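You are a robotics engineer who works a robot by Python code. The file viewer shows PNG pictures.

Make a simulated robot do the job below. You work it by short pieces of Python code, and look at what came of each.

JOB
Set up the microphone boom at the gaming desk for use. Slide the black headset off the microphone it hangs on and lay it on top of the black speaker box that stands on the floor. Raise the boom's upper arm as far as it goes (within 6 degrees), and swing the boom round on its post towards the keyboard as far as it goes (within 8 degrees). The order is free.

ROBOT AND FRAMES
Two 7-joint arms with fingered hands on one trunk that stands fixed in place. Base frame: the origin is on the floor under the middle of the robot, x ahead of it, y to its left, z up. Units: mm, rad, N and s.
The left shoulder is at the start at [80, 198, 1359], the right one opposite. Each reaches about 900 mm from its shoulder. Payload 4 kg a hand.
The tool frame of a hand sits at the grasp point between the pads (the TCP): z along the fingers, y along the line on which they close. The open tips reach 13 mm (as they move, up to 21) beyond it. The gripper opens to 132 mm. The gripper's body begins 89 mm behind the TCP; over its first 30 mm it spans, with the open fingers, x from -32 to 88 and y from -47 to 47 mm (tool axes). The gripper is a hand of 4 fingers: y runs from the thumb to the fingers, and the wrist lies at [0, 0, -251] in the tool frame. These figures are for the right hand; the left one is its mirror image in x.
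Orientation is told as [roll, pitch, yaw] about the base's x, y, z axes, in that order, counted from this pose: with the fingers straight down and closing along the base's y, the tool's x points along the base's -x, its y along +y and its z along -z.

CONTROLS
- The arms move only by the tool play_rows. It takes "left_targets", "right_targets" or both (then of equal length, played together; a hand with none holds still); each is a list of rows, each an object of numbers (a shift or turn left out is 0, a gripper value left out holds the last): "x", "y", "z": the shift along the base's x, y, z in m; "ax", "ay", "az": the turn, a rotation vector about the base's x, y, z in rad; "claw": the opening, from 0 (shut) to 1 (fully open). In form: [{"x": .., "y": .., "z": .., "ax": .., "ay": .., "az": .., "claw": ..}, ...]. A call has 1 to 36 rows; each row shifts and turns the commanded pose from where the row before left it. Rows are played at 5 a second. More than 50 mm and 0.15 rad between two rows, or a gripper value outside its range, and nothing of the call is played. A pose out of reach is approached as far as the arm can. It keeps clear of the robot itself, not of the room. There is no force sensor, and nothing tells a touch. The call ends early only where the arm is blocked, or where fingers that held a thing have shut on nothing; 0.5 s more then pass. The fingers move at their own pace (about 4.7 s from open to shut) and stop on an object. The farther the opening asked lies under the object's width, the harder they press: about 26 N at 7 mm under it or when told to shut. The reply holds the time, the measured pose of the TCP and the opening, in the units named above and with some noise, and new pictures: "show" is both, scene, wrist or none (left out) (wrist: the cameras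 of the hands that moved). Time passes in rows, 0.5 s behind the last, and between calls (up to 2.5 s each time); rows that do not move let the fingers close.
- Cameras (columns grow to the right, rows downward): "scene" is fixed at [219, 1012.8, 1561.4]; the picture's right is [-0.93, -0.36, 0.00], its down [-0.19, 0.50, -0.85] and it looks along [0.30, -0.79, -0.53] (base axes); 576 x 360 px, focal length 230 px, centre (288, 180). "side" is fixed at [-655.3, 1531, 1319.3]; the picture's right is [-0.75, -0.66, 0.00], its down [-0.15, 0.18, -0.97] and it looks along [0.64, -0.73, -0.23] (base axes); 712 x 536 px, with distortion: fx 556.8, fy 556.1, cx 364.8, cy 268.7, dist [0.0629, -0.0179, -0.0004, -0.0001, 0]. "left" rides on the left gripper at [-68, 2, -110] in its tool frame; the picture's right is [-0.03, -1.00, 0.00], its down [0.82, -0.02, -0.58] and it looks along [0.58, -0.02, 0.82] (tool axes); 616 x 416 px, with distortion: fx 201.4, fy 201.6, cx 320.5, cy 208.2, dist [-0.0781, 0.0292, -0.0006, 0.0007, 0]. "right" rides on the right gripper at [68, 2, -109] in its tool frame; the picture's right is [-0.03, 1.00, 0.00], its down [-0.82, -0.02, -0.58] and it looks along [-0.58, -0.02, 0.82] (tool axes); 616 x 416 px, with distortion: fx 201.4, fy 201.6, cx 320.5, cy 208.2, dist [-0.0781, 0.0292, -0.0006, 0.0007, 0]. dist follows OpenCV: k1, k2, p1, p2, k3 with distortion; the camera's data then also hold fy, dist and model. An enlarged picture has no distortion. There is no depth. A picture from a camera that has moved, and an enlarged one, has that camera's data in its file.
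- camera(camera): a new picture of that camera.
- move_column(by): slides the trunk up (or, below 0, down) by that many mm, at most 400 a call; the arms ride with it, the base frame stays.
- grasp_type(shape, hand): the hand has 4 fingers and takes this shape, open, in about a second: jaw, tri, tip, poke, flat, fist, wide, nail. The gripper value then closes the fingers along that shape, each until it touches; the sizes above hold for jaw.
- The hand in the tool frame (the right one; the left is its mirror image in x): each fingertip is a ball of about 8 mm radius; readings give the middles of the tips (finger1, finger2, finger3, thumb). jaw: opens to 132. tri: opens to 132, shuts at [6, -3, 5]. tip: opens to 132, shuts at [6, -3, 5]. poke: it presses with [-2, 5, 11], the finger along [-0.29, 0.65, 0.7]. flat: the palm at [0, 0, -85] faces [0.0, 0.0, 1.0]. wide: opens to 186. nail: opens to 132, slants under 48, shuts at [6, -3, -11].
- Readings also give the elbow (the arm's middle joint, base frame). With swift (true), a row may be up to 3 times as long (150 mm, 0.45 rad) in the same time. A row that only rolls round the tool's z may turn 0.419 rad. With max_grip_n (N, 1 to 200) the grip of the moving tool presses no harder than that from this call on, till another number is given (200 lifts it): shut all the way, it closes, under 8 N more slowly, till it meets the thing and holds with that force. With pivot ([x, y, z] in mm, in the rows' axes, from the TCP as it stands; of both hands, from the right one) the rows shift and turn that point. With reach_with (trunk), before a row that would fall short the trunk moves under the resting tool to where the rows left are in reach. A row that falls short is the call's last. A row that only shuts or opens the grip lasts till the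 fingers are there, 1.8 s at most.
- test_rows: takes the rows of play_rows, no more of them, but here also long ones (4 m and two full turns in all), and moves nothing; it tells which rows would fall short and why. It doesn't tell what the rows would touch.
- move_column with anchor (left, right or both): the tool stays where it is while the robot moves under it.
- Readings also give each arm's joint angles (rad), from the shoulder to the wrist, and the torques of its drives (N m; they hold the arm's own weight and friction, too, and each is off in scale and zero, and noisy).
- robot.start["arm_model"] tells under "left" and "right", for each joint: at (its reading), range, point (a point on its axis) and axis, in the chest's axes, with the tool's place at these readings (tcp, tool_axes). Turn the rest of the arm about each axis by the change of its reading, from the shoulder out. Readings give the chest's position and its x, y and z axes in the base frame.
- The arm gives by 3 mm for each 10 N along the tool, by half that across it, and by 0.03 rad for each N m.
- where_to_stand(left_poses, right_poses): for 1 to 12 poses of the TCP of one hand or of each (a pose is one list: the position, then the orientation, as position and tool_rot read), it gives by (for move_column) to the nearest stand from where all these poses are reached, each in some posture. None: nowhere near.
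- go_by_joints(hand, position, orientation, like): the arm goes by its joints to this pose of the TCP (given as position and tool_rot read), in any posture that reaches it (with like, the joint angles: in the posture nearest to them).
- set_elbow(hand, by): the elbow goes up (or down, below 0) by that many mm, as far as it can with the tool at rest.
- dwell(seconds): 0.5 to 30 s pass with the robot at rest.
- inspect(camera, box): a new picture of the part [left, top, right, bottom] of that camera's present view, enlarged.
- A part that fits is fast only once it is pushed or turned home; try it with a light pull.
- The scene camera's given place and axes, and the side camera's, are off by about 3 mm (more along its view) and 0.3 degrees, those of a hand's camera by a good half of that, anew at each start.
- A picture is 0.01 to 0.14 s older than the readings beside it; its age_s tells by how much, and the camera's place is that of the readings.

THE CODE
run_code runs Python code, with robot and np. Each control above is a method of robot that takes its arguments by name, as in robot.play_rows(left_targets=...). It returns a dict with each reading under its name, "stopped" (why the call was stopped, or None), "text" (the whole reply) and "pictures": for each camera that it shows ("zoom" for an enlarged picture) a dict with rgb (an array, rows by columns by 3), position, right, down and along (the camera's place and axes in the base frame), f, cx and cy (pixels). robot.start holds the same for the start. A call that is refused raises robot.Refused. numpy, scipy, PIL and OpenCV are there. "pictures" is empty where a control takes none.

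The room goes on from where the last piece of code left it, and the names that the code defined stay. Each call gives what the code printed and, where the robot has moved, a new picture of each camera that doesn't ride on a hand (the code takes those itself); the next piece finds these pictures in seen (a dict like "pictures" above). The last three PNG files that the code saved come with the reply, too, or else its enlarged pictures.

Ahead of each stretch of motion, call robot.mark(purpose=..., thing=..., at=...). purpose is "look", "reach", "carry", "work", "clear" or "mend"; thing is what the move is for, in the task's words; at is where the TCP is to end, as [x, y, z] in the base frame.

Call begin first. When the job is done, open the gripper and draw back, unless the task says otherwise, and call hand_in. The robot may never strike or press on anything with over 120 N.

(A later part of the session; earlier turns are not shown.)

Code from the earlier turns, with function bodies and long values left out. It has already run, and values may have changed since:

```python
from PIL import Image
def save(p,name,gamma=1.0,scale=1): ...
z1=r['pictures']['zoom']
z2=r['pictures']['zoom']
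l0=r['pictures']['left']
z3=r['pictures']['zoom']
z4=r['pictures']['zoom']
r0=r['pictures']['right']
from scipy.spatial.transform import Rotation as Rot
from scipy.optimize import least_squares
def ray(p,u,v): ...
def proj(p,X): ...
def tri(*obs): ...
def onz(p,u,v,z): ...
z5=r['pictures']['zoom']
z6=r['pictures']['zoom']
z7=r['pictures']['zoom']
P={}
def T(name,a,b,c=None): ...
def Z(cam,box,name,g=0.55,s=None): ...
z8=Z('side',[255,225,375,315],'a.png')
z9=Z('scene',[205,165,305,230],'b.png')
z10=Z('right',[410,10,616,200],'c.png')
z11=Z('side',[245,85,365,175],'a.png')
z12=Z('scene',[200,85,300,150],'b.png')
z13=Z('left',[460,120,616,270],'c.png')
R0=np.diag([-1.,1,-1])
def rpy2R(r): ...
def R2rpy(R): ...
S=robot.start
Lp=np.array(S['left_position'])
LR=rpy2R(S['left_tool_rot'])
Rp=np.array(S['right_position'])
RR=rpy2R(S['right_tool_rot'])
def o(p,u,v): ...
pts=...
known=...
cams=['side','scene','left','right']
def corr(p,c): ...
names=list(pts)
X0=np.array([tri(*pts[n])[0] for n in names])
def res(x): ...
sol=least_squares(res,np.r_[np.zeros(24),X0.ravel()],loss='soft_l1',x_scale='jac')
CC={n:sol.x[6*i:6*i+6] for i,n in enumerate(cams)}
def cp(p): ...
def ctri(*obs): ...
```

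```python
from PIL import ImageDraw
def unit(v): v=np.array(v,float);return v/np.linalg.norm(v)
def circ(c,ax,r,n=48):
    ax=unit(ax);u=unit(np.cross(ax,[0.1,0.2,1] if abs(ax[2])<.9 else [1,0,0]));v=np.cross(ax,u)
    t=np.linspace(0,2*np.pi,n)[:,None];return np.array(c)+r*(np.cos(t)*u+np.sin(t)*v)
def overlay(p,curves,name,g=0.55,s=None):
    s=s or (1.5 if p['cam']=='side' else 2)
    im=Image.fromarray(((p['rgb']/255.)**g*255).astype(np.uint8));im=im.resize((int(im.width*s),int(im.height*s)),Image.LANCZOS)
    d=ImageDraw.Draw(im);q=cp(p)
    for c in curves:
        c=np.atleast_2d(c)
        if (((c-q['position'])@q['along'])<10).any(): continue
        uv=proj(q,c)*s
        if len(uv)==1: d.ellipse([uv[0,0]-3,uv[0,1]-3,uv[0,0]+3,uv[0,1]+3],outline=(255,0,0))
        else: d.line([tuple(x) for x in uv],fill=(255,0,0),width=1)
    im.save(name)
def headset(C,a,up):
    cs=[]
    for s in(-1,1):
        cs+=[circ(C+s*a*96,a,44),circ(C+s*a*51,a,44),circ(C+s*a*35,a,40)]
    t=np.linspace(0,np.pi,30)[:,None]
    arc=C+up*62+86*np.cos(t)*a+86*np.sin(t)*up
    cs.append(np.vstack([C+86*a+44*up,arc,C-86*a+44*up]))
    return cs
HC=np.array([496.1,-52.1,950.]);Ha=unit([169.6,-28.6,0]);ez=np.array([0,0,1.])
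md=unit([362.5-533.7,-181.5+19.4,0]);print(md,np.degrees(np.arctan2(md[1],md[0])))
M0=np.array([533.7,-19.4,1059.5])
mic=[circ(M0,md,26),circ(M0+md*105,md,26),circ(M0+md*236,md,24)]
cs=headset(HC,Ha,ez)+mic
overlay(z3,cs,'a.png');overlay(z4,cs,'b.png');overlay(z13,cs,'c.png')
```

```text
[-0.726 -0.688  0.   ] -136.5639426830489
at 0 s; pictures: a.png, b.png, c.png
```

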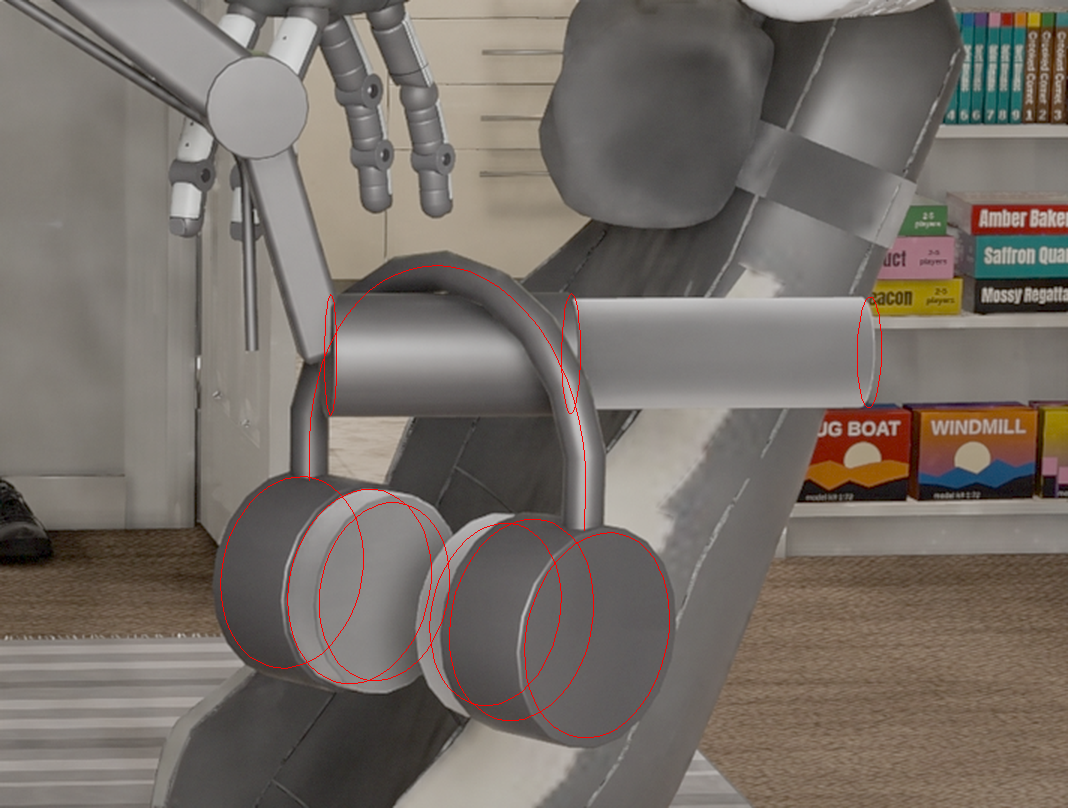

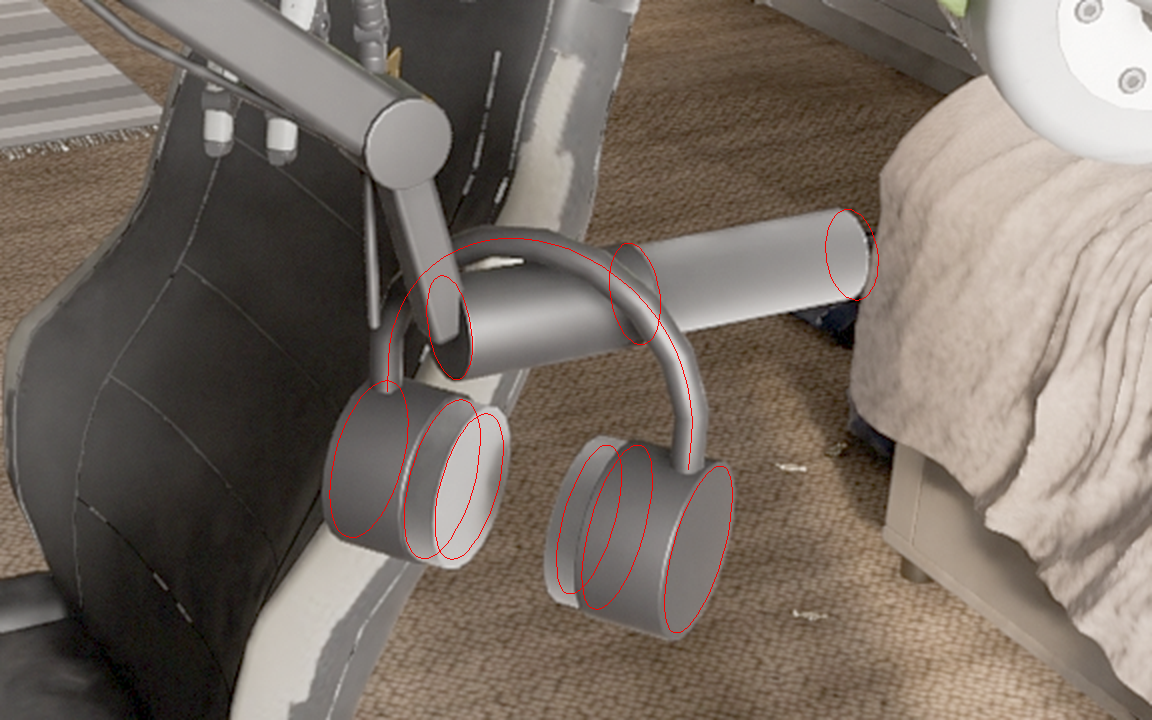

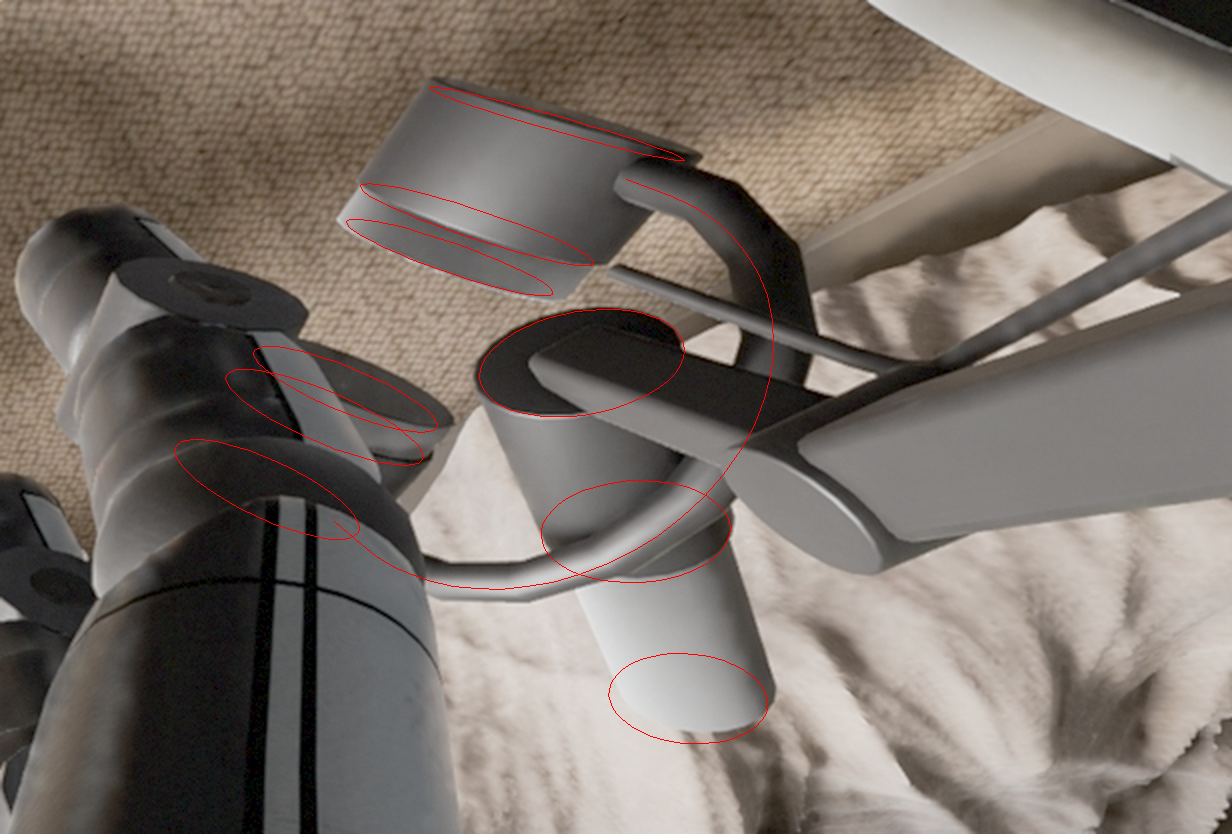

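```python
z14=Z('side',[340,120,560,340],'a.png')
z15=Z('scene',[240,70,400,220],'b.png')
z16=Z('scene',[0,0,288,360],'c.png')
zd=780
for uv in [(787,173),(935,420),(1020,510),(1075,528),(1230,490),(665,0)]: print('desk L',onz(cp(z7),uv[0]/2,uv[1]/2,zd))
for uv in [(822,570),(738,320),(690,295),(440,370),(280,540),(205,690),(60,830)]: print('desk R',onz(cp(z10),uv[0]/2,uv[1]/2,zd))
print('kbd',ctri(o(z8,287,390),o(z9,188,272)), onz(cp(r0),670/2,537/2,800))
print('mon corner',ctri(o(z1,103,262),o(z2,148,228)))
```

```text
desk L [727.726 301.583 780.   ]
desk L [659.993 240.092 780.   ]
desk L [632.87  204.106 780.   ]
desk L [627.591 182.985 780.   ]
desk L [641.035 130.982 780.   ]
desk L [769.453 345.215 780.   ]
desk R [746.107 316.832 780.   ]
desk R [638.173 209.183 780.   ]
desk R [628.655 183.315 780.   ]
desk R [653.865  88.812 780.   ]
desk R [725.079  40.22  780.   ]
desk R [803.498  23.484 780.   ]
desk R [892.944 -41.539 780.   ]
kbd (array([995.714, 106.99 , 793.935]), [0.3, 0.3]) [1140.84  -162.292  800.   ]
mon corner (array([1007.467,  165.726, 1192.461]), [7.6, 7.6])
at 0 s; pictures: a.png, b.png, c.png
```

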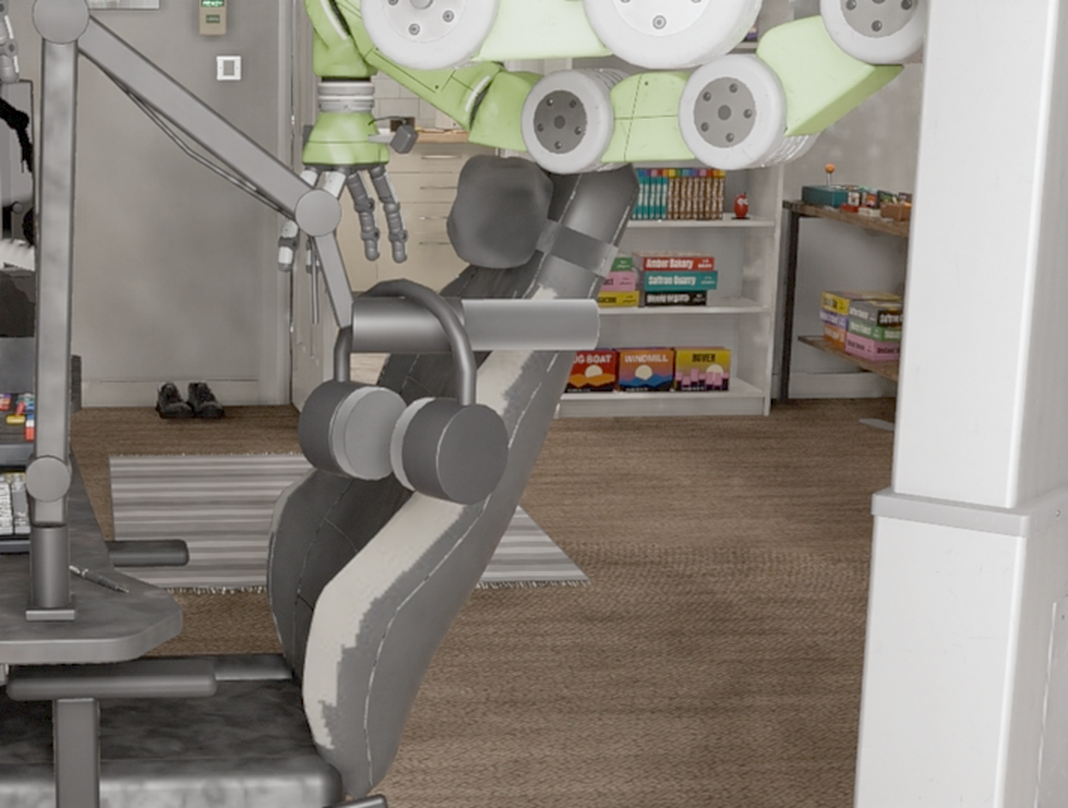

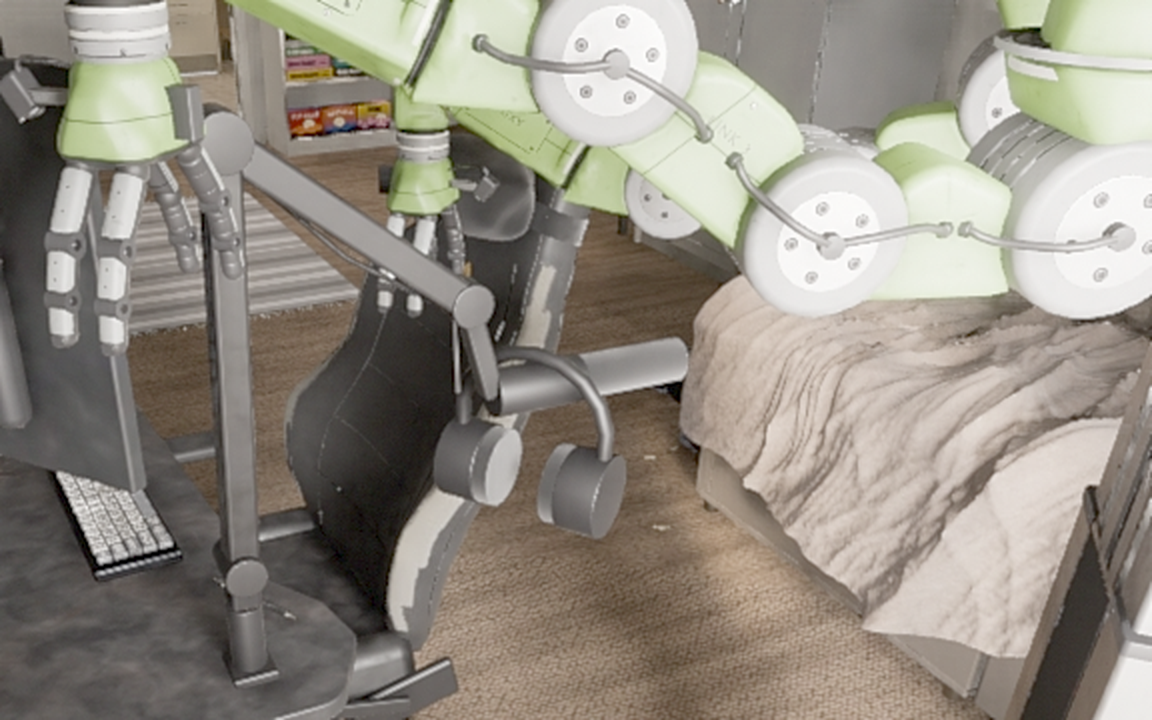

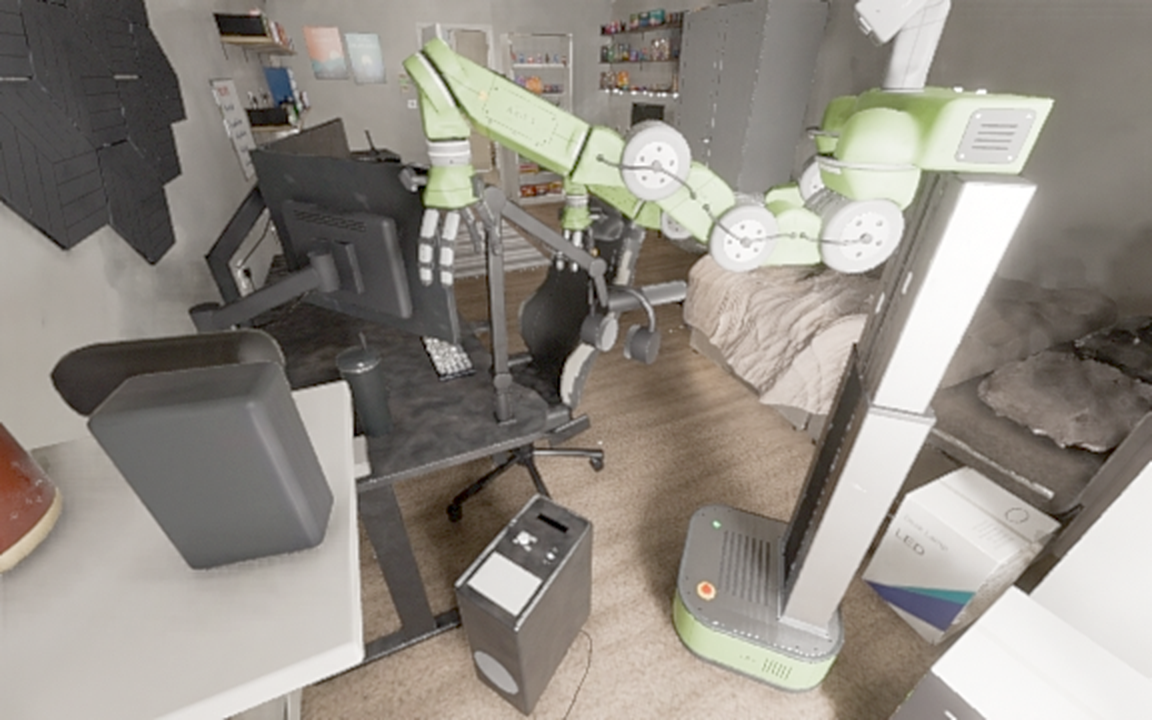

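```python
z14['cam']='side';z15['cam']='scene';z16['cam']='scene'
def Z(cam,box,name=None,g=0.55,s=None):
    p=robot.inspect(camera=cam,box=[int(b) for b in box])['pictures']['zoom'];p['cam']=cam
    if name: save(p,name,g,s or (1.5 if cam=='side' else 2))
    return p
s0=S['pictures']['side'];s0['cam']='side';c0=S['pictures']['scene'];c0['cam']='scene'
print('strap back top',ctri(o(z14,617,250),o(z15,586,222)))
print('strap front top',ctri(o(z14,548,222),o(z15,534,205)))
print('chair top',ctri(o(z14,636,170),o(z15,596,170)))
print('pillow bottom',ctri(o(z14,500,267),o(z15,500,240)))
print('chair near wing',ctri(o(z14,312,620),o(z15,392,560)))
print('chair bottom',ctri(o(z14,365,795),o(z15,418,648)))
print('mon corner',ctri(o(z1,107,262),o(z15,138,490)))
print('mon top',ctri((s0,279,97),o(z16,452,172)))
print('shelf corner',ctri((s0,196,129),o(z16,349,381)))
print('bed corner',onz(cp(z15),710/2,508/2,0),onz(cp(z15),950/2,695/2,0))
print('logo', ctri(o(r0,95,408),o(z15,467,266)))
# chair near edge from right cam & side
for uv in [(0,15),(250,45),(400,110),(520,180),(620,225)]:
    oo,d=ray(cp(r0),uv[0]/2,uv[1]/2)
    print(uv,[(np.round(oo+d*t).tolist(),np.round(proj(cp(z14),oo+d*t)[0]*1.5).tolist()) for t in (300,400,500,700)])
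AM=S['arm_model']
def fk(hand,q,chest=None,axes=None):
    m=AM[hand];R=np.eye(3);t=np.zeros(3);pts=[];axs=[]
    for i in range(7):
        p=R@np.array(m['point'][i])+t;a=R@unit(m['axis'][i]);pts.append(p);axs.append(a)
        Q=Rot.from_rotvec(a*(q[i]-m['at'][i])).as_matrix()
        R=Q@R;t=Q@(t-p)+p
    tcp=R@np.array(m['tcp'])+t;TR=R@np.array(m['tool_axes']).T
    c=np.array(S['chest position'] if chest is None else chest);A=np.array(S['chest axes'] if axes is None else axes).T
    return A@tcp+c,A@TR,np.array(pts)@A.T+c,np.array(axs)@A.T
print(fk('left',S['left_joint angles']))
```

```text
strap back top (array([ 567.192, -563.414, 1089.232]), [1.0, 1.0])
strap front top (array([ 633.515, -517.737, 1119.868]), [1.8, 1.8])
chair top (array([ 554.139, -564.873, 1172.583]), [10.7, 10.7])
pillow bottom (array([ 674.788, -487.277, 1070.52 ]), [1.9, 1.9])
chair near wing (array([ 726.187, -200.31 ,  690.993]), [4.3, 4.3])
chair bottom (array([ 729.001, -308.835,  451.517]), [4.1, 4.1])
mon corner (array([ 595.354,  513.549, 1219.078]), [5.6, 5.6])
mon top (array([ 661.039,  395.509, 1426.953]), [9.9, 9.9])
shelf corner (array([ 533.178,  767.354, 1325.934]), [2.1, 2.1])
bed corner [  410.689 -1701.439     0.   ] [ -188.284 -1094.637     0.   ]
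logo (array([ 745.434, -555.672, 1003.771]), [0.2, 0.2])
(0, 15) [([579.0, -417.0, 1013.0], [537.0, 328.0]), ([567.0, -491.0, 947.0], [578.0, 380.0]), ([556.0, -565.0, 880.0], [618.0, 430.0]), ([533.0, -713.0, 748.0], [690.0, 521.0])]
(250, 45) [([572.0, -372.0, 973.0], [518.0, 369.0]), ([559.0, -431.0, 893.0], [554.0, 434.0]), ([545.0, -490.0, 814.0], [589.0, 497.0]), ([518.0, -607.0, 654.0], [654.0, 613.0])]
(400, 110) [([594.0, -328.0, 944.0], [478.0, 398.0]), ([587.0, -372.0, 854.0], [503.0, 473.0]), ([581.0, -416.0, 765.0], [527.0, 544.0]), ([568.0, -505.0, 586.0], [571.0, 679.0])]
(520, 180) [([632.0, -273.0, 923.0], [420.0, 419.0]), ([638.0, -299.0, 827.0], [428.0, 501.0]), ([644.0, -325.0, 730.0], [434.0, 579.0]), ([657.0, -377.0, 537.0], [447.0, 727.0])]
(620, 225) [([662.0, -211.0, 917.0], [364.0, 430.0]), ([678.0, -217.0, 818.0], [354.0, 516.0]), ([694.0, -222.0, 719.0], [344.0, 599.0]), ([727.0, -233.0, 522.0], [324.0, 757.0])]
(array([ 641.119,  404.23 , 1304.572]), array([[-1.   , -0.   ,  0.005],
       [-0.   ,  1.   ,  0.004],
       [-0.005,  0.004, -1.   ]]), array([[  80.602,  197.27 , 1459.466],
       [  80.602,  197.3  , 1359.464],
       [ 238.067,  255.34 , 1352.811],
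       [ 367.391,  302.92 , 1455.27 ],
       [ 464.61 ,  338.749, 1465.387],
       [ 639.849,  403.32 , 1555.879],
       [ 640.218,  403.579, 1485.877]]), array([[ 0.   ,  0.   ,  1.   ],
       [ 0.346, -0.938, -0.   ],
       [ 0.346, -0.938, -0.   ],
       [ 0.346, -0.938, -0.   ],
       [-0.844, -0.311, -0.436],
       [-0.626, -0.603,  0.495],
       [-0.005, -0.004,  1.   ]]))
at 0 s; pictures: none, as the robot has not moved
```

```python
print('mon corner',ctri((z1,107,261),o(z15,138,490),o(z7,800,172)))
print('mon top',ctri((s0,279,97),o(z16,452,172)))
# headset grasp frame
HC=np.array([496.1,-52.1,949.]);Hn=np.array([Ha[1],-Ha[0],0]);print(Ha,Hn)
cup=HC-Ha*65.5;print(cup)
def frame(z,y):
    z=unit(z);y=np.array(y,float);y=unit(y-z*(y@z));return np.stack([np.cross(y,z),y,z],1)
def ik(hand,p,R,q0,chest=None,w=0.5):
    lo,hi=np.array(AM[hand]['range']).T;q0=np.clip(q0,lo+1e-3,hi-1e-3)
    def f(q):
        t,TR,_,_=fk(hand,q,chest)
        return np.r_[t-p,300*Rot.from_matrix(TR@R.T).as_rotvec(),w*(q-q0)]
    s=least_squares(f,q0,bounds=(lo,hi));return s.x,np.linalg.norm(s.fun[:6])
rng=np.random.default_rng(0)
def allik(hand,p,R,chest=None,n=14):
    lo,hi=np.array(AM[hand]['range']).T;out=[]
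    for i in range(n):
        q,e=ik(hand,p,R,rng.uniform(lo,hi),chest,0.05)
        if e<2: out.append(q)
    return sorted(out,key=lambda q:(q[5]>0,q[4]))
for sy in(1,-1):
    G=frame(Hn,sy*Ha);print('y sign',sy,'camera side',-G[:,0],R2rpy(G))
    for q in allik('left',cup,G): print(q,fk('left',q)[2][3])
```

```text
mon corner (array([ 721.101,  353.672, 1102.882]), [1.0, 2.4, 1.5])
mon top (array([ 661.039,  395.509, 1426.953]), [9.9, 9.9])
[ 0.986 -0.166  0.   ] [-0.166 -0.986  0.   ]
[431.512 -41.208 949.   ]
solution.py:74: UserWarning: Gimbal lock detected. Setting third angle to zero since it is not possible to uniquely determine all angles.
y sign 1 camera side [-0.  0.  1.] [-1.738 -1.571  0.   ]
[ 0.024 -0.086  1.097  0.035  2.224 -2.156  0.216] [ 227.483  200.761 1133.363]
[ 0.024  0.059  0.29   1.017  2.303 -2.191  0.563] [ 181.903  199.687 1046.392]
y sign -1 camera side [-0. -0. -1.] [-1.404  1.571  0.   ]
[ 0.024 -0.086  1.096  0.035  2.224 -2.156 -2.925] [ 227.49   200.762 1133.344]
[ 0.024 -0.091  0.738  0.6    2.275 -2.181 -2.705] [ 195.385  200.005 1080.003]
[ 0.024  0.238 -0.104  1.272  2.312 -2.193 -2.537] [ 178.24   199.601 1034.644]
[ 0.024 -0.041  0.559  0.788 -2.39   2.187 -1.038] [ 188.26   199.845 1063.642]
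[ 0.024  0.044  0.327  0.988 -2.382  2.191 -0.986] [ 182.559  199.71  1048.294]
[ 0.024  0.074  0.255  1.043 -2.38   2.191 -0.974] [ 181.359  199.682 1044.708]
at 0 s; pictures: none, as the robot has not moved
```

```python
import warnings;warnings.filterwarnings('ignore')
from scipy.interpolate import CubicSpline,PchipInterpolator
from scipy.special import comb
def rv(v): return Rot.from_rotvec(v).as_matrix()
def lg(R): return Rot.from_matrix(R).as_rotvec()
def bez(Ps,t):
    Ps=np.array(Ps,float);n=len(Ps)-1
    return sum(comb(n,i)*t**i*(1-t)**(n-i)*Ps[i] for i in range(n+1))
def ss(t,a=0,b=1):
    t=np.clip((t-a)/(b-a),0,1);return t*t*(3-2*t)
def slerp(A,B,t): return rv(lg(B@A.T)*t)@A
def sample(f,mm=35,rad=0.11,n=None,ramp=(0.2,0.25)):
    ts=np.linspace(0,1,401);ps=[f(t) for t in ts]
    d=[0]+[max(1e-9,((np.linalg.norm(b[0]-a[0])/mm)**4+(np.linalg.norm(lg(b[1]@a[1].T))/rad)**4)**.25) for a,b in zip(ps,ps[1:])]
    s=np.cumsum(d)
    v=np.minimum(1,np.minimum((ts+1e-3)/max(ramp[0],1e-3),(1-ts+1e-3)/max(ramp[1],1e-3)));w=np.cumsum(v)-v[0];w/=w[-1]
    if n is None: n=max(1,int(np.ceil(s[-1]/v.mean())))
    return [f(np.interp(np.interp(k/n,ts,w)*s[-1],s,ts)) for k in range(1,n+1)]
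cmd={'left':(Lp.copy(),LR.copy()),'right':(Rp.copy(),RR.copy())}
last=S
def mkrows(hand,poses,claw=None):
    p,R=cmd[hand];rows=[]
    for i,(q,Q) in enumerate(poses):
        d=(q-p)/1000;w=lg(Q@R.T)
        row=dict(zip(['x','y','z','ax','ay','az'],map(float,np.r_[d,w])))
        if claw is not None: row['claw']=float(claw if np.isscalar(claw) else claw[i])
        rows.append(row);p,R=q,Q
    return rows
def report(r,hands=('left',)):
    global last;last=r
    print('t',r['time'],'stopped',r['stopped'],'chest',r.get('chest position'))
    for h in hands:
        p=np.array(r[h+'_position']);R=rpy2R(r[h+'_tool_rot'])
        print(h,p,'err',p-cmd[h][0],'rot err',lg(R@cmd[h][1].T),'w',r[h+'_gripper_width'])
        print('  q',r[h+'_joint angles'],'tau',r[h+'_joint torques'],'elbow',r[h+'_elbow'])
def play(left=None,right=None,lclaw=None,rclaw=None,test=False,**kw):
    a={}
    if left: a['left_targets']=mkrows('left',left,lclaw)
    if right: a['right_targets']=mkrows('right',right,rclaw)
    if test:
        r=robot.test_rows(**a);print(r['text']);return r
    r=robot.play_rows(**a,**kw)
    if left: cmd['left']=left[-1]
    if right: cmd['right']=right[-1]
    report(r,[h for h,x in(('left',left),('right',right)) if x])
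    if r['stopped']: print(r['text'])
    return r
def seg(a,b,r,step=12):
    a=np.array(a,float);b=np.array(b,float);n=max(2,int(np.linalg.norm(b-a)/step)+1)
    return np.c_[np.linspace(a,b,n),np.full(n,r)]
def quad(a,b,c,d,r,step=20):
    n=int(np.linalg.norm(np.subtract(d,a))/step)+2
    return np.vstack([seg(p,q,r,step) for p,q in zip(np.linspace(a,d,n),np.linspace(b,c,n))])
bn=np.array([-md[1],md[0],0]);EL=np.array([728.,168,1347])
ENV={'post':np.vstack([seg([738,182,780],EL,22),seg(EL-bn*30,EL+bn*30,26)]),
'upper':np.vstack([seg(EL,[557,6,1168],22),seg([557,6,1168],M0,14)]),
'mic':seg(M0,M0+md*232,26),
'monitor':quad([721,354,1103],[1300,330,1103],[1300,330,1430],[721,354,1430],15),
'desk':np.vstack([seg(a+[765],b+[765],15) for a,b in [([640,190],[900,440]),([640,190],[665,95]),([665,95],[810,35])]]),
'chair':np.vstack([seg([585,-565,1150],[600,-480,1010],45),seg([600,-480,1010],[620,-380,850],50),seg([620,-380,850],[725,-240,690],50),seg([585,-565,1150],[750,-700,1150],45),seg([675,-520,1130],[740,-590,1130],65)]),
'shelf':seg([533,767,1326],[330,980,1326],15)}
def body(hand,p,R,q,chest=None,w=132):
    s=-1 if hand=='left' else 1;B=[]
    for x in(-18,18):
        for y in(-1,1): B+=[seg(p+R@[x,y*(w/2+9),5],p+R@[x,y*(w/2+4),-45],11),seg(p+R@[x,y*(w/2+4),-45],p+R@[x,y*35,-89],11)]
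    B+=[seg(p+R@[0,-15,-115],p+R@[0,15,-115],40),seg(p+R@[0,0,-130],p+R@[0,0,-251],40),seg(p+R@[s*70,0,-115],p+R@[s*78,0,-130],18)]
    J=fk(hand,q,chest)[2]
    B+=[seg(J[5],J[4],50),seg(J[4],J[3],60),seg(J[3],J[2],75),seg(J[2],J[1],80)]
    return np.vstack(B)
from scipy.spatial.distance import cdist
def check(hand,poses,q=None,chest=None,w=132,held=None,env=None,verbose=False):
    q=np.array(last[hand+'_joint angles'] if q is None else q);chest=last['chest position'] if chest is None else chest
    best={};emax=0;dq=0
    for i,(p,R) in enumerate(poses):
        q2,e=ik(hand,p,R,q,chest);emax=max(emax,e);dq=max(dq,np.abs(q2-q).max());q=q2
        parts={'':body(hand,p,R,q,chest,w)}
        if held is not None: parts['held-']=np.c_[held[:,:3]@R.T+p,held[:,3]]
        if verbose: print(i,p.round(),q,round(e,1))
        for k,B in parts.items():
            for n,E in (env or ENV).items():
                d=(cdist(B[:,:3],E[:,:3])-B[:,3:]-E[:,3]).min()
                if d<best.get(k+n,(1e9,))[0]: best[k+n]=(round(d),i)
    print(hand,len(poses),'ik err',round(emax,1),'max dq',round(dq,2),best,'q',q);return q
G=frame(Hn,Ha);pre=cup-Hn*100
fL=lambda t:(bez([Lp,Lp+[-170,0,-40],pre-Hn*190+[0,0,10],pre],t),slerp(LR,G,ss(t,0.02,0.95)))
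pl=sample(fL,38,0.11);print(len(pl))
park=np.array([230,-580,1050.]);RP=rv([0,0,-1.15])@RR
fR=lambda t:(bez([Rp,[520,-290,1130],[380,-400,1090],park],t),slerp(RR,RP,t))
pr=sample(fR,n=len(pl))
qL=check('left',pl,verbose=True);qR=check('right',pr,verbose=True)
play(pl,pr,lclaw=0.72,test=True);
```

```text
31
0 [ 642.  406. 1300.] [ 0.355  1.533  0.443  0.041  1.155 -2.709  2.369] 0.0
1 [ 633.  406. 1297.] [ 0.36   1.432  0.581  0.035  1.244 -2.808  2.453] 0.0
2 [ 619.  404. 1292.] [ 0.369  1.33   0.706  0.035  1.303 -2.862  2.492] 8.2
3 [ 601.  402. 1282.] [ 0.387  1.145  0.923  0.035  1.332 -2.862  2.47 ] 20.3
4 [ 582.  396. 1269.] [ 0.414  0.909  1.196  0.035  1.392 -2.862  2.436] 25.4
5 [ 566.  389. 1253.] [ 0.448  0.713  1.407  0.035  1.475 -2.862  2.394] 22.9
6 [ 552.  381. 1237.] [ 0.485  0.564  1.551  0.035  1.569 -2.862  2.343] 16.0
7 [ 541.  372. 1220.] [ 0.522  0.452  1.643  0.035  1.661 -2.862  2.285] 7.7
8 [ 532.  364. 1205.] [ 0.557  0.383  1.658  0.06   1.754 -2.862  2.224] 5.8
9 [ 524.  354. 1190.] [ 0.588  0.261  1.658  0.174  1.852 -2.862  2.174] 7.9
10 [ 517.  345. 1175.] [ 0.617  0.147  1.658  0.272  1.945 -2.862  2.122] 6.4
11 [ 511.  335. 1160.] [ 0.643  0.054  1.658  0.336  2.029 -2.862  2.061] 2.5
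12 [ 505.  325. 1145.] [ 0.664 -0.014  1.644  0.376  2.095 -2.848  1.978] 0.0
13 [ 500.  315. 1130.] [ 0.679 -0.061  1.605  0.413  2.152 -2.831  1.889] 0.0
14 [ 496.  303. 1116.] [ 0.689 -0.093  1.559  0.436  2.21  -2.819  1.801] 0.0
15 [ 491.  292. 1101.] [ 0.693 -0.112  1.509  0.443  2.268 -2.815  1.714] 0.0
16 [ 487.  280. 1087.] [ 0.691 -0.119  1.454  0.438  2.326 -2.819  1.63 ] 0.0
17 [ 484.  267. 1072.] [ 0.682 -0.113  1.395  0.422  2.386 -2.831  1.549] 0.0
18 [ 480.  253. 1057.] [ 0.668 -0.098  1.332  0.395  2.446 -2.851  1.47 ] 0.0
19 [ 477.  238. 1043.] [ 0.646 -0.072  1.28   0.335  2.488 -2.862  1.369] 0.0
20 [ 474.  222. 1028.] [ 0.618 -0.033  1.237  0.24   2.507 -2.862  1.242] 0.0
21 [ 471.  204. 1013.] [ 0.582  0.02   1.178  0.145  2.52  -2.862  1.11 ] 0.0
22 [467. 184. 998.] [ 0.538  0.082  1.092  0.075  2.532 -2.862  0.984] 0.0
23 [464. 161. 983.] [ 0.486  0.138  0.979  0.061  2.551 -2.862  0.883] 0.0
24 [460. 138. 970.] [ 0.431  0.17   0.871  0.097  2.558 -2.842  0.802] 0.0
25 [457. 115. 961.] [ 0.38   0.173  0.798  0.15   2.537 -2.789  0.725] 0.0
26 [454.  94. 955.] [ 0.336  0.149  0.768  0.205  2.5   -2.717  0.663] 0.0
27 [452.  78. 951.] [ 0.303  0.113  0.768  0.253  2.462 -2.647  0.62 ] 0.0
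28 [450.  67. 950.] [ 0.278  0.084  0.773  0.285  2.437 -2.598  0.594] 0.0
29 [449.  60. 949.] [ 0.263  0.067  0.777  0.303  2.423 -2.569  0.579] 0.0
30 [448.  57. 949.] [ 0.258  0.062  0.779  0.309  2.419 -2.559  0.574] 0.0
left 31 ik err 25.4 max dq 0.27 {'post': (116, 0), 'upper': (86, 30), 'mic': (74, 30), 'monitor': (18, 0), 'desk': (185, 26), 'chair': (352, 30), 'shelf': (236, 13)} q [ 0.258  0.062  0.779  0.309  2.419 -2.559  0.574]
0 [ 679. -198. 1103.] [0.001 0.966 0.314 0.753 1.937 2.764 0.369] 0.0
1 [ 674. -201. 1104.] [0.006 0.922 0.379 0.744 1.901 2.803 0.341] 0.0
2 [ 665. -206. 1105.] [0.015 0.851 0.488 0.719 1.852 2.855 0.305] 0.0
3 [ 653. -213. 1107.] [0.028 0.752 0.664 0.645 1.846 2.862 0.314] 0.0
4 [ 637. -223. 1109.] [0.045 0.645 0.849 0.567 1.846 2.862 0.334] 0.0
5 [ 619. -234. 1110.] [0.069 0.53  1.036 0.495 1.846 2.862 0.357] 0.0
6 [ 598. -248. 1111.] [0.097 0.415 1.21  0.436 1.846 2.862 0.38 ] 0.0
7 [ 577. -261. 1112.] [0.128 0.308 1.359 0.394 1.846 2.862 0.4  ] 0.0
8 [ 557. -275. 1112.] [0.162 0.205 1.488 0.369 1.846 2.862 0.417] 0.0
9 [ 537. -290. 1111.] [0.199 0.104 1.599 0.358 1.846 2.862 0.431] 0.0
10 [ 517. -304. 1109.] [0.24  0.021 1.658 0.384 1.846 2.862 0.441] 5.0
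11 [ 497. -319. 1108.] [ 0.284 -0.049  1.658  0.465  1.846  2.862  0.447] 15.9
12 [ 478. -334. 1105.] [ 0.332 -0.132  1.658  0.562  1.846  2.862  0.449] 24.6
13 [ 459. -350. 1103.] [ 0.383 -0.219  1.658  0.664  1.846  2.862  0.448] 31.0
14 [ 440. -366. 1100.] [ 0.438 -0.302  1.658  0.76   1.846  2.862  0.442] 35.2
15 [ 421. -382. 1096.] [ 0.496 -0.374  1.658  0.842  1.846  2.862  0.432] 37.5
16 [ 403. -398. 1093.] [ 0.557 -0.432  1.658  0.905  1.846  2.862  0.419] 38.3
17 [ 385. -415. 1089.] [ 0.621 -0.475  1.658  0.95   1.846  2.862  0.402] 37.8
18 [ 367. -432. 1085.] [ 0.687 -0.503  1.658  0.976  1.846  2.862  0.383] 36.3
19 [ 349. -449. 1081.] [ 0.754 -0.517  1.658  0.986  1.846  2.862  0.363] 33.9
20 [ 332. -467. 1077.] [ 0.821 -0.518  1.658  0.981  1.846  2.862  0.341] 30.7
21 [ 314. -485. 1072.] [ 0.888 -0.506  1.658  0.96   1.846  2.862  0.319] 26.8
22 [ 298. -503. 1068.] [ 0.953 -0.482  1.658  0.926  1.846  2.862  0.297] 22.1
23 [ 281. -521. 1064.] [ 1.015 -0.45   1.658  0.883  1.846  2.862  0.277] 16.7
24 [ 268. -536. 1060.] [ 1.067 -0.416  1.658  0.838  1.846  2.862  0.261] 11.3
25 [ 256. -549. 1057.] [ 1.109 -0.383  1.658  0.796  1.846  2.862  0.249] 6.1
26 [ 247. -560. 1054.] [ 1.142 -0.355  1.658  0.76   1.846  2.862  0.24 ] 1.5
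27 [ 239. -569. 1052.] [ 1.168 -0.328  1.641  0.747  1.85   2.858  0.238] 0.0
28 [ 234. -575. 1051.] [ 1.185 -0.306  1.62   0.744  1.856  2.851  0.239] 0.0
29 [ 231. -579. 1050.] [ 1.195 -0.293  1.607  0.743  1.86   2.847  0.24 ] 0.0
30 [ 230. -580. 1050.] [ 1.199 -0.288  1.603  0.742  1.861  2.846  0.241] 0.0
right 31 ik err 38.3 max dq 0.19 {'post': (266, 0), 'upper': (135, 3), 'mic': (87, 2), 'monitor': (452, 0), 'desk': (357, 0), 'chair': (104, 9), 'shelf': (888, 0)} q [ 1.199 -0.288  1.603  0.742  1.861  2.846  0.241]
left hand would fall short: row 3, 4, 5, 6, 7, 8 (row 3: joint 4, 6 at its end (1 is at the shoulder); short by 14.0 mm and 0.0 rad; another posture of the arm reaches the last pose; with reach_with the robot looks for a place from which the rows are in reach)
right hand would fall short: row 11, 12, 13, 14, 15, 16, 17, 18, 19, 20, 21, 22, 23, 24, 26 (row 11: joint 3, 6 at its end (1 is at the shoulder); short by 12.0 mm and 0.017 rad; another posture of the arm reaches the last pose; with reach_with the robot looks for a place from which the rows are in reach)
left fingertips at the last pose, as now bent (base frame): [[518.0, 38.0, 967.0], [518.0, 37.0, 931.0], [372.0, 62.0, 932.0], [372.0, 62.0, 968.0]]
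right fingertips at the last pose, as now bent (base frame): [[288.0, -534.0, 1047.0], [303.0, -567.0, 1047.0], [168.0, -627.0, 1047.0], [153.0, -594.0, 1047.0]]
at 0 s; pictures: scene, side
```

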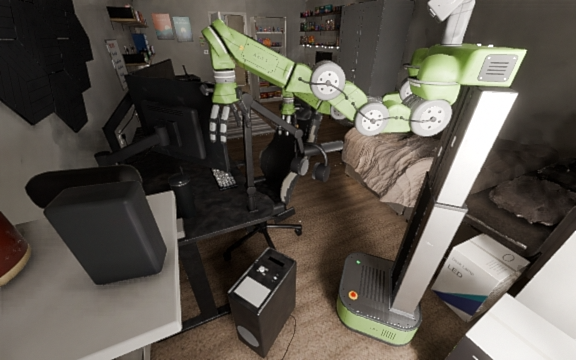

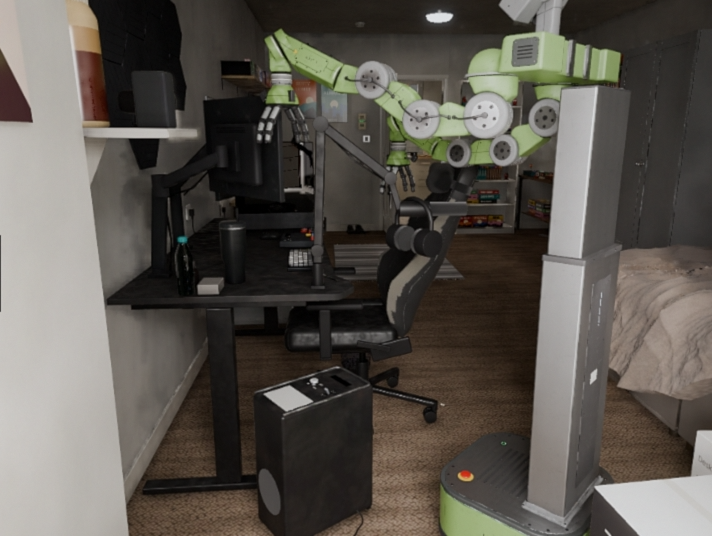

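```python
def fL(t):
    lean=bez([[0,0,0],[0.15,-0.55,0],[0.0,-0.25,0.15],[0,0,0]],t)
    return (bez([Lp,Lp+[-130,-10,-110],pre-Hn*150+[20,0,10],pre],t),rv(lean)@slerp(LR,G,ss(t,0.02,1.0)))
pl=sample(fL,38,0.11);print(len(pl))
park=np.array([230,-600,1010.]);RP=rv([0,0,-1.2])@rv([0,-0.35,0])@RR
fR=lambda t:(bez([Rp,[530,-290,1130],[380,-400,1040],park],t),rv([0,0,-1.2*t**1.3])@rv([0,-0.35*(1-(1-t)**2.5),0])@RR)
pr=sample(fR,n=len(pl))
qL=check('left',pl,verbose=True);qR=check('right',pr)
play(pl,pr,lclaw=0.72,test=True);
# dry run of the rest of the headset path
Hh=np.vstack([seg(HC+s*Ha*t+47*np.cos(a)*ez*.9+47*np.sin(a)*Hn*.9,HC+s*Ha*t+47*np.cos(a+.4)*ez*.9+47*np.sin(a+.4)*Hn*.9,5) for s in(-1,1) for t in(39,65,92) for a in np.arange(0,6.28,.4)]+
  [np.c_[HC+ez*63+86*np.cos(np.linspace(-.2,3.34,40))[:,None]*Ha+86*np.sin(np.linspace(-.2,3.34,40))[:,None]*ez,np.full(40,9)]])
held=np.c_[(Hh[:,:3]-cup)@G,Hh[:,3]]
q=check('left',sample(lambda t:(pre+(cup-pre)*t,G)),qL,w=95)
q=check('left',sample(lambda t:(cup+ez*4+md*235*t,G)),q,w=63,held=held)
```

```text
30
0 [ 643.  406. 1299.] [ 0.354  1.511  0.467  0.046  1.152 -2.705  2.366] 0.0
1 [ 638.  405. 1294.] [ 0.358  1.374  0.653  0.035  1.187 -2.742  2.397] 0.0
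2 [ 628.  403. 1285.] [ 0.364  1.194  0.88   0.035  1.217 -2.765  2.414] 0.0
3 [ 616.  400. 1272.] [ 0.375  0.984  1.108  0.07   1.243 -2.768  2.406] 0.0
4 [ 603.  395. 1256.] [ 0.394  0.753  1.305  0.159  1.277 -2.754  2.376] 0.0
5 [ 589.  387. 1237.] [ 0.421  0.515  1.45   0.3    1.319 -2.719  2.315] 0.0
6 [ 576.  377. 1217.] [ 0.453  0.303  1.529  0.463  1.365 -2.667  2.231] 0.0
7 [ 565.  367. 1199.] [ 0.488  0.131  1.557  0.619  1.412 -2.607  2.135] 0.0
8 [ 556.  356. 1181.] [ 0.523 -0.004  1.551  0.756  1.462 -2.546  2.031] 0.0
9 [ 547.  345. 1164.] [ 0.558 -0.109  1.525  0.867  1.516 -2.488  1.922] 0.0
10 [ 540.  334. 1148.] [ 0.589 -0.189  1.487  0.951  1.575 -2.436  1.811] 0.0
11 [ 533.  322. 1133.] [ 0.617 -0.246  1.443  1.009  1.637 -2.393  1.699] 0.0
12 [ 527.  309. 1117.] [ 0.64  -0.286  1.397  1.042  1.703 -2.362  1.59 ] 0.0
13 [ 521.  297. 1102.] [ 0.656 -0.311  1.35   1.054  1.773 -2.343  1.484] 0.0
14 [ 515.  284. 1088.] [ 0.667 -0.322  1.303  1.048  1.844 -2.337  1.385] 0.0
15 [ 510.  270. 1073.] [ 0.67  -0.322  1.255  1.025  1.917 -2.343  1.292] 0.0
16 [ 505.  256. 1059.] [ 0.666 -0.311  1.207  0.991  1.991 -2.36   1.206] 0.0
17 [ 500.  241. 1046.] [ 0.655 -0.29   1.157  0.945  2.064 -2.386  1.127] 0.0
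18 [ 495.  226. 1032.] [ 0.637 -0.26   1.105  0.892  2.136 -2.42   1.055] 0.0
19 [ 490.  209. 1019.] [ 0.611 -0.222  1.05   0.832  2.206 -2.46   0.988] 0.0
20 [ 485.  192. 1005.] [ 0.579 -0.176  0.991  0.766  2.274 -2.503  0.927] 0.0
21 [480. 173. 993.] [ 0.538 -0.122  0.926  0.697  2.339 -2.549  0.868] 0.0
22 [474. 152. 980.] [ 0.49  -0.063  0.856  0.627  2.397 -2.592  0.813] 0.0
23 [469. 131. 970.] [ 0.44  -0.007  0.788  0.567  2.441 -2.624  0.764] 0.0
24 [463. 111. 961.] [ 0.39   0.039  0.729  0.522  2.469 -2.64   0.724] 0.0
25 [458.  93. 955.] [ 0.345  0.07   0.685  0.494  2.481 -2.639  0.693] 0.0
26 [454.  78. 952.] [ 0.307  0.082  0.659  0.484  2.481 -2.625  0.673] 0.0
27 [451.  67. 950.] [ 0.279  0.081  0.65   0.485  2.474 -2.605  0.665] 0.0
28 [449.  60. 949.] [ 0.263  0.075  0.649  0.49   2.467 -2.59   0.662] 0.0
29 [448.  57. 949.] [ 0.258  0.072  0.649  0.492  2.465 -2.584  0.662] 0.0
left 30 ik err 0.0 max dq 0.24 {'post': (116, 0), 'upper': (86, 29), 'mic': (74, 29), 'monitor': (17, 1), 'desk': (186, 25), 'chair': (352, 29), 'shelf': (276, 2)} q [ 0.258  0.072  0.649  0.492  2.465 -2.584  0.662]
right 30 ik err 0.0 max dq 0.18 {'post': (266, 0), 'upper': (135, 3), 'mic': (65, 5), 'monitor': (452, 0), 'desk': (357, 0), 'chair': (93, 9), 'shelf': (889, 0)} q [ 1.22  -0.232  0.832  1.669  2.182  2.478  0.587]
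every row is in reach
left fingertips at the last pose, as now bent (base frame): [[518.0, 37.0, 968.0], [518.0, 37.0, 932.0], [372.0, 62.0, 932.0], [372.0, 62.0, 968.0]]
right fingertips at the last pose, as now bent (base frame): [[292.0, -560.0, 1001.0], [304.0, -591.0, 1013.0], [166.0, -645.0, 1013.0], [154.0, -613.0, 1001.0]]
left 4 ik err 0.0 max dq 0.13 {'post': (191, 2), 'upper': (76, 1), 'mic': (56, 3), 'monitor': (224, 0), 'desk': (184, 3), 'chair': (291, 3), 'shelf': (548, 0)} q [ 0.024 -0.076  0.678  0.667  2.28  -2.183  0.46 ]
left 9 ik err 0.0 max dq 0.14 {'post': (198, 0), 'upper': (86, 0), 'mic': (54, 5), 'monitor': (268, 0), 'desk': (191, 0), 'chair': (290, 3), 'shelf': (616, 0), 'held-post': (230, 0), 'held-upper': (30, 0), 'held-mic': (7, 0), 'held-monitor': (414, 0), 'held-desk': (206, 0), 'held-chair': (187, 5), 'held-shelf': (831, 0)} q [-0.601 -0.576  0.81   1.086  2.069 -1.359  0.109]
at 0 s; pictures: scene, side
```

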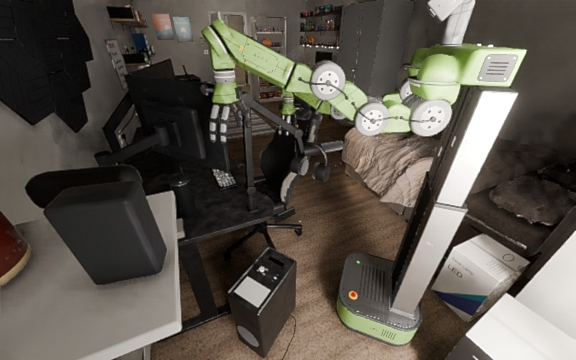

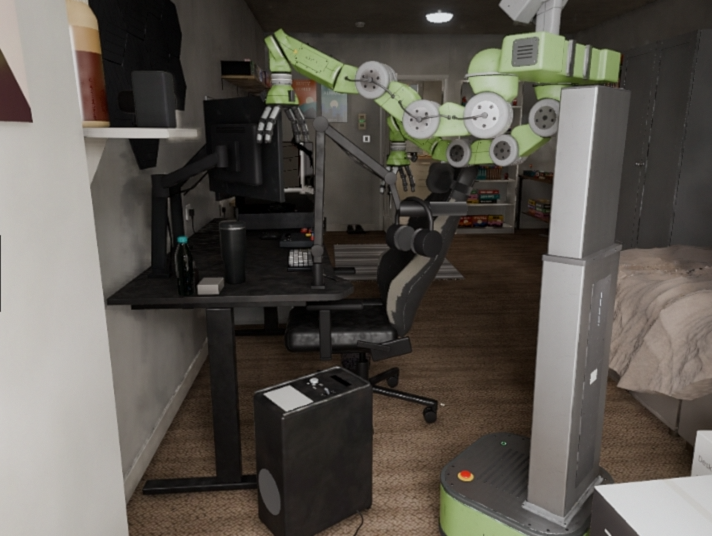

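```python
def fL(t):
    lean=bez([[0,0,0],[0.0,-0.65,0.1],[0.0,-0.25,0.15],[0,0,0]],t)
    return (bez([Lp,Lp+[-140,15,-100],pre-Hn*150+[20,0,10],pre],t),rv(lean)@slerp(LR,G,ss(t,0.02,1.0)))
pl=sample(fL,38,0.11);print(len(pl))
fR=lambda t:(bez([Rp,[550,-330,1150],[350,-400,1080],park],t),rv([0,0,-1.2*t**1.1])@rv([0,-0.35*(1-(1-t)**1.8),0])@RR)
pr=sample(fR,n=len(pl))
qL=check('left',pl);qR=check('right',pr)
for i in range(0,6): check('left',pl[i:i+1],env={'monitor':ENV['monitor']})
for i in range(0,16,2): check('right',pr[i:i+1],q=[0,1.2,-0.45,1.5,2.1,2.5,.5],env={'mic':ENV['mic'],'chair':ENV['chair']})
play(pl,pr,lclaw=0.72,test=True);
```

```text
31
left 31 ik err 0.0 max dq 0.23 {'post': (116, 0), 'upper': (86, 30), 'mic': (74, 30), 'monitor': (19, 0), 'desk': (186, 26), 'chair': (352, 30), 'shelf': (271, 3)} q [ 0.258  0.072  0.651  0.49   2.464 -2.584  0.661]
right 31 ik err 0.0 max dq 0.18 {'post': (266, 0), 'upper': (138, 0), 'mic': (80, 4), 'monitor': (452, 0), 'desk': (358, 0), 'chair': (92, 9), 'shelf': (889, 0)} q [ 1.22  -0.298  0.943  1.591  2.23   2.413  0.635]
left 1 ik err 0.0 max dq 0.02 {'monitor': (19, 0)} q [ 0.356  1.518  0.458  0.048  1.153 -2.704  2.366]
left 1 ik err 0.0 max dq 0.16 {'monitor': (20, 0)} q [ 0.363  1.396  0.626  0.035  1.191 -2.735  2.395]
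left 1 ik err 0.0 max dq 0.37 {'monitor': (25, 0)} q [ 0.376  1.231  0.836  0.035  1.234 -2.763  2.421]
left 1 ik err 0.0 max dq 0.6 {'monitor': (35, 0)} q [ 0.394  1.045  1.064  0.035  1.245 -2.738  2.397]
left 1 ik err 0.0 max dq 0.79 {'monitor': (51, 0)} q [ 0.42   0.827  1.258  0.117  1.301 -2.741  2.391]
left 1 ik err 0.0 max dq 0.94 {'monitor': (71, 0)} q [ 0.454  0.595  1.394  0.276  1.385 -2.749  2.383]
right 1 ik err 3.7 max dq 0.36 {'mic': (84, 0), 'chair': (168, 0)} q [ 0.002  1.335 -0.454  1.181  1.846  2.862  0.276]
right 1 ik err 16.8 max dq 0.36 {'mic': (79, 0), 'chair': (158, 0)} q [ 0.022  1.317 -0.454  1.215  1.846  2.862  0.282]
right 1 ik err 41.2 max dq 0.36 {'mic': (62, 0), 'chair': (137, 0)} q [ 0.062  1.257 -0.454  1.322  1.844  2.862  0.3  ]
right 1 ik err 70.1 max dq 0.36 {'mic': (17, 0), 'chair': (113, 0)} q [ 0.122  1.076 -0.454  1.623  1.838  2.862  0.329]
right 1 ik err 87.3 max dq 0.48 {'mic': (0, 0), 'chair': (96, 0)} q [ 0.19   0.853 -0.454  1.976  1.826  2.862  0.354]
right 1 ik err 93.3 max dq 0.73 {'mic': (24, 0), 'chair': (92, 0)} q [ 0.265  0.679 -0.454  2.23   1.813  2.862  0.372]
right 1 ik err 91.9 max dq 0.91 {'mic': (45, 0), 'chair': (107, 0)} q [ 0.352  0.54  -0.454  2.413  1.802  2.862  0.38 ]
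right 1 ik err 85.2 max dq 1.04 {'mic': (72, 0), 'chair': (137, 0)} q [ 0.454  0.433 -0.454  2.541  1.797  2.862  0.377]
every row is in reach
left fingertips at the last pose, as now bent (base frame): [[518.0, 38.0, 968.0], [518.0, 38.0, 932.0], [372.0, 62.0, 932.0], [372.0, 62.0, 968.0]]
right fingertips at the last pose, as now bent (base frame): [[292.0, -560.0, 1001.0], [304.0, -591.0, 1013.0], [166.0, -645.0, 1013.0], [154.0, -613.0, 1000.0]]
at 0 s; pictures: scene, side
```

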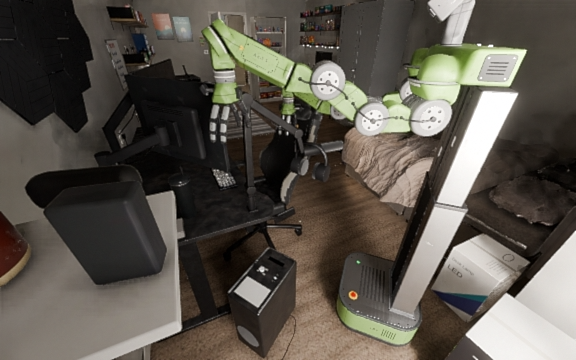

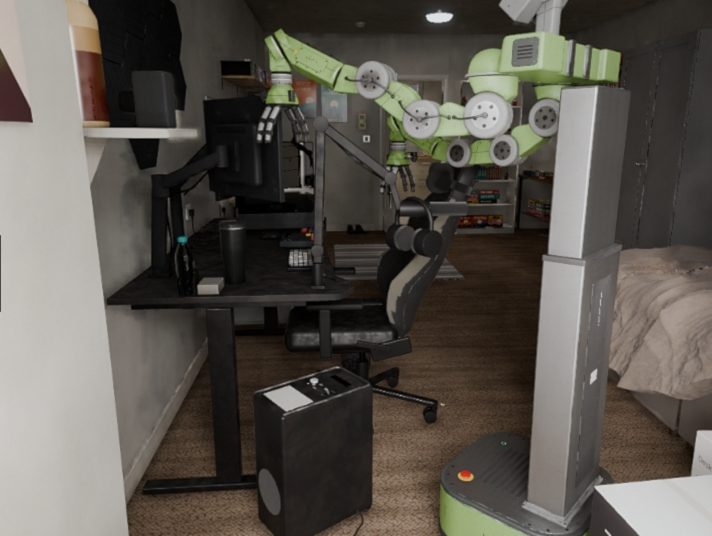

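```python
robot.mark(purpose='reach',thing='black headset',at=cup.round().tolist())
r=play(pl,pr,lclaw=0.72)
p=robot.camera(camera='left')['pictures']['left'];p['cam']='left';l1=p
def headset(C,a,up):
    cs=[]
    for s in(-1,1):
        cs+=[circ(C+s*a*97,a,47),circ(C+s*a*51,a,47),circ(C+s*a*34,a,44)]
    t=np.linspace(0,np.pi,30)[:,None]
    arc=C+up*63+86*np.cos(t)*a+86*np.sin(t)*up
    cs.append(np.vstack([C+86*a+44*up,arc,C-86*a+44*up]))
    return cs
overlay(p,headset(HC,Ha,ez)+mic,'a.png')
```

```text
t 7.2 stopped None chest [2.5, 0.2, 1359.2]
left [446.4  54.8 949.4] err [-1.74  -2.599  0.4  ] rot err [-0.004 -0.     0.003] w 94.4
  q [0.255, 0.042, 0.744, 0.394, 2.442, -2.564, 0.611] tau [-1.08, 13.45, 8.44, 3.98, 1.25, 0.41, 0.1] elbow [225.8, 236.8, 1097.9]
right [ 229.3 -601.  1011.3] err [-0.7 -1.   1.3] rot err [-0.001 -0.001  0.003] w 131.9
  q [1.227, -0.412, 1.134, 1.454, 2.313, 2.304, 0.703] tau [0.23, 8.61, 10.82, 6.43, 0.17, -0.13, -0.18] elbow [101.3, -264.4, 1103.8]
at 7 s; pictures: scene, side, a.png
```

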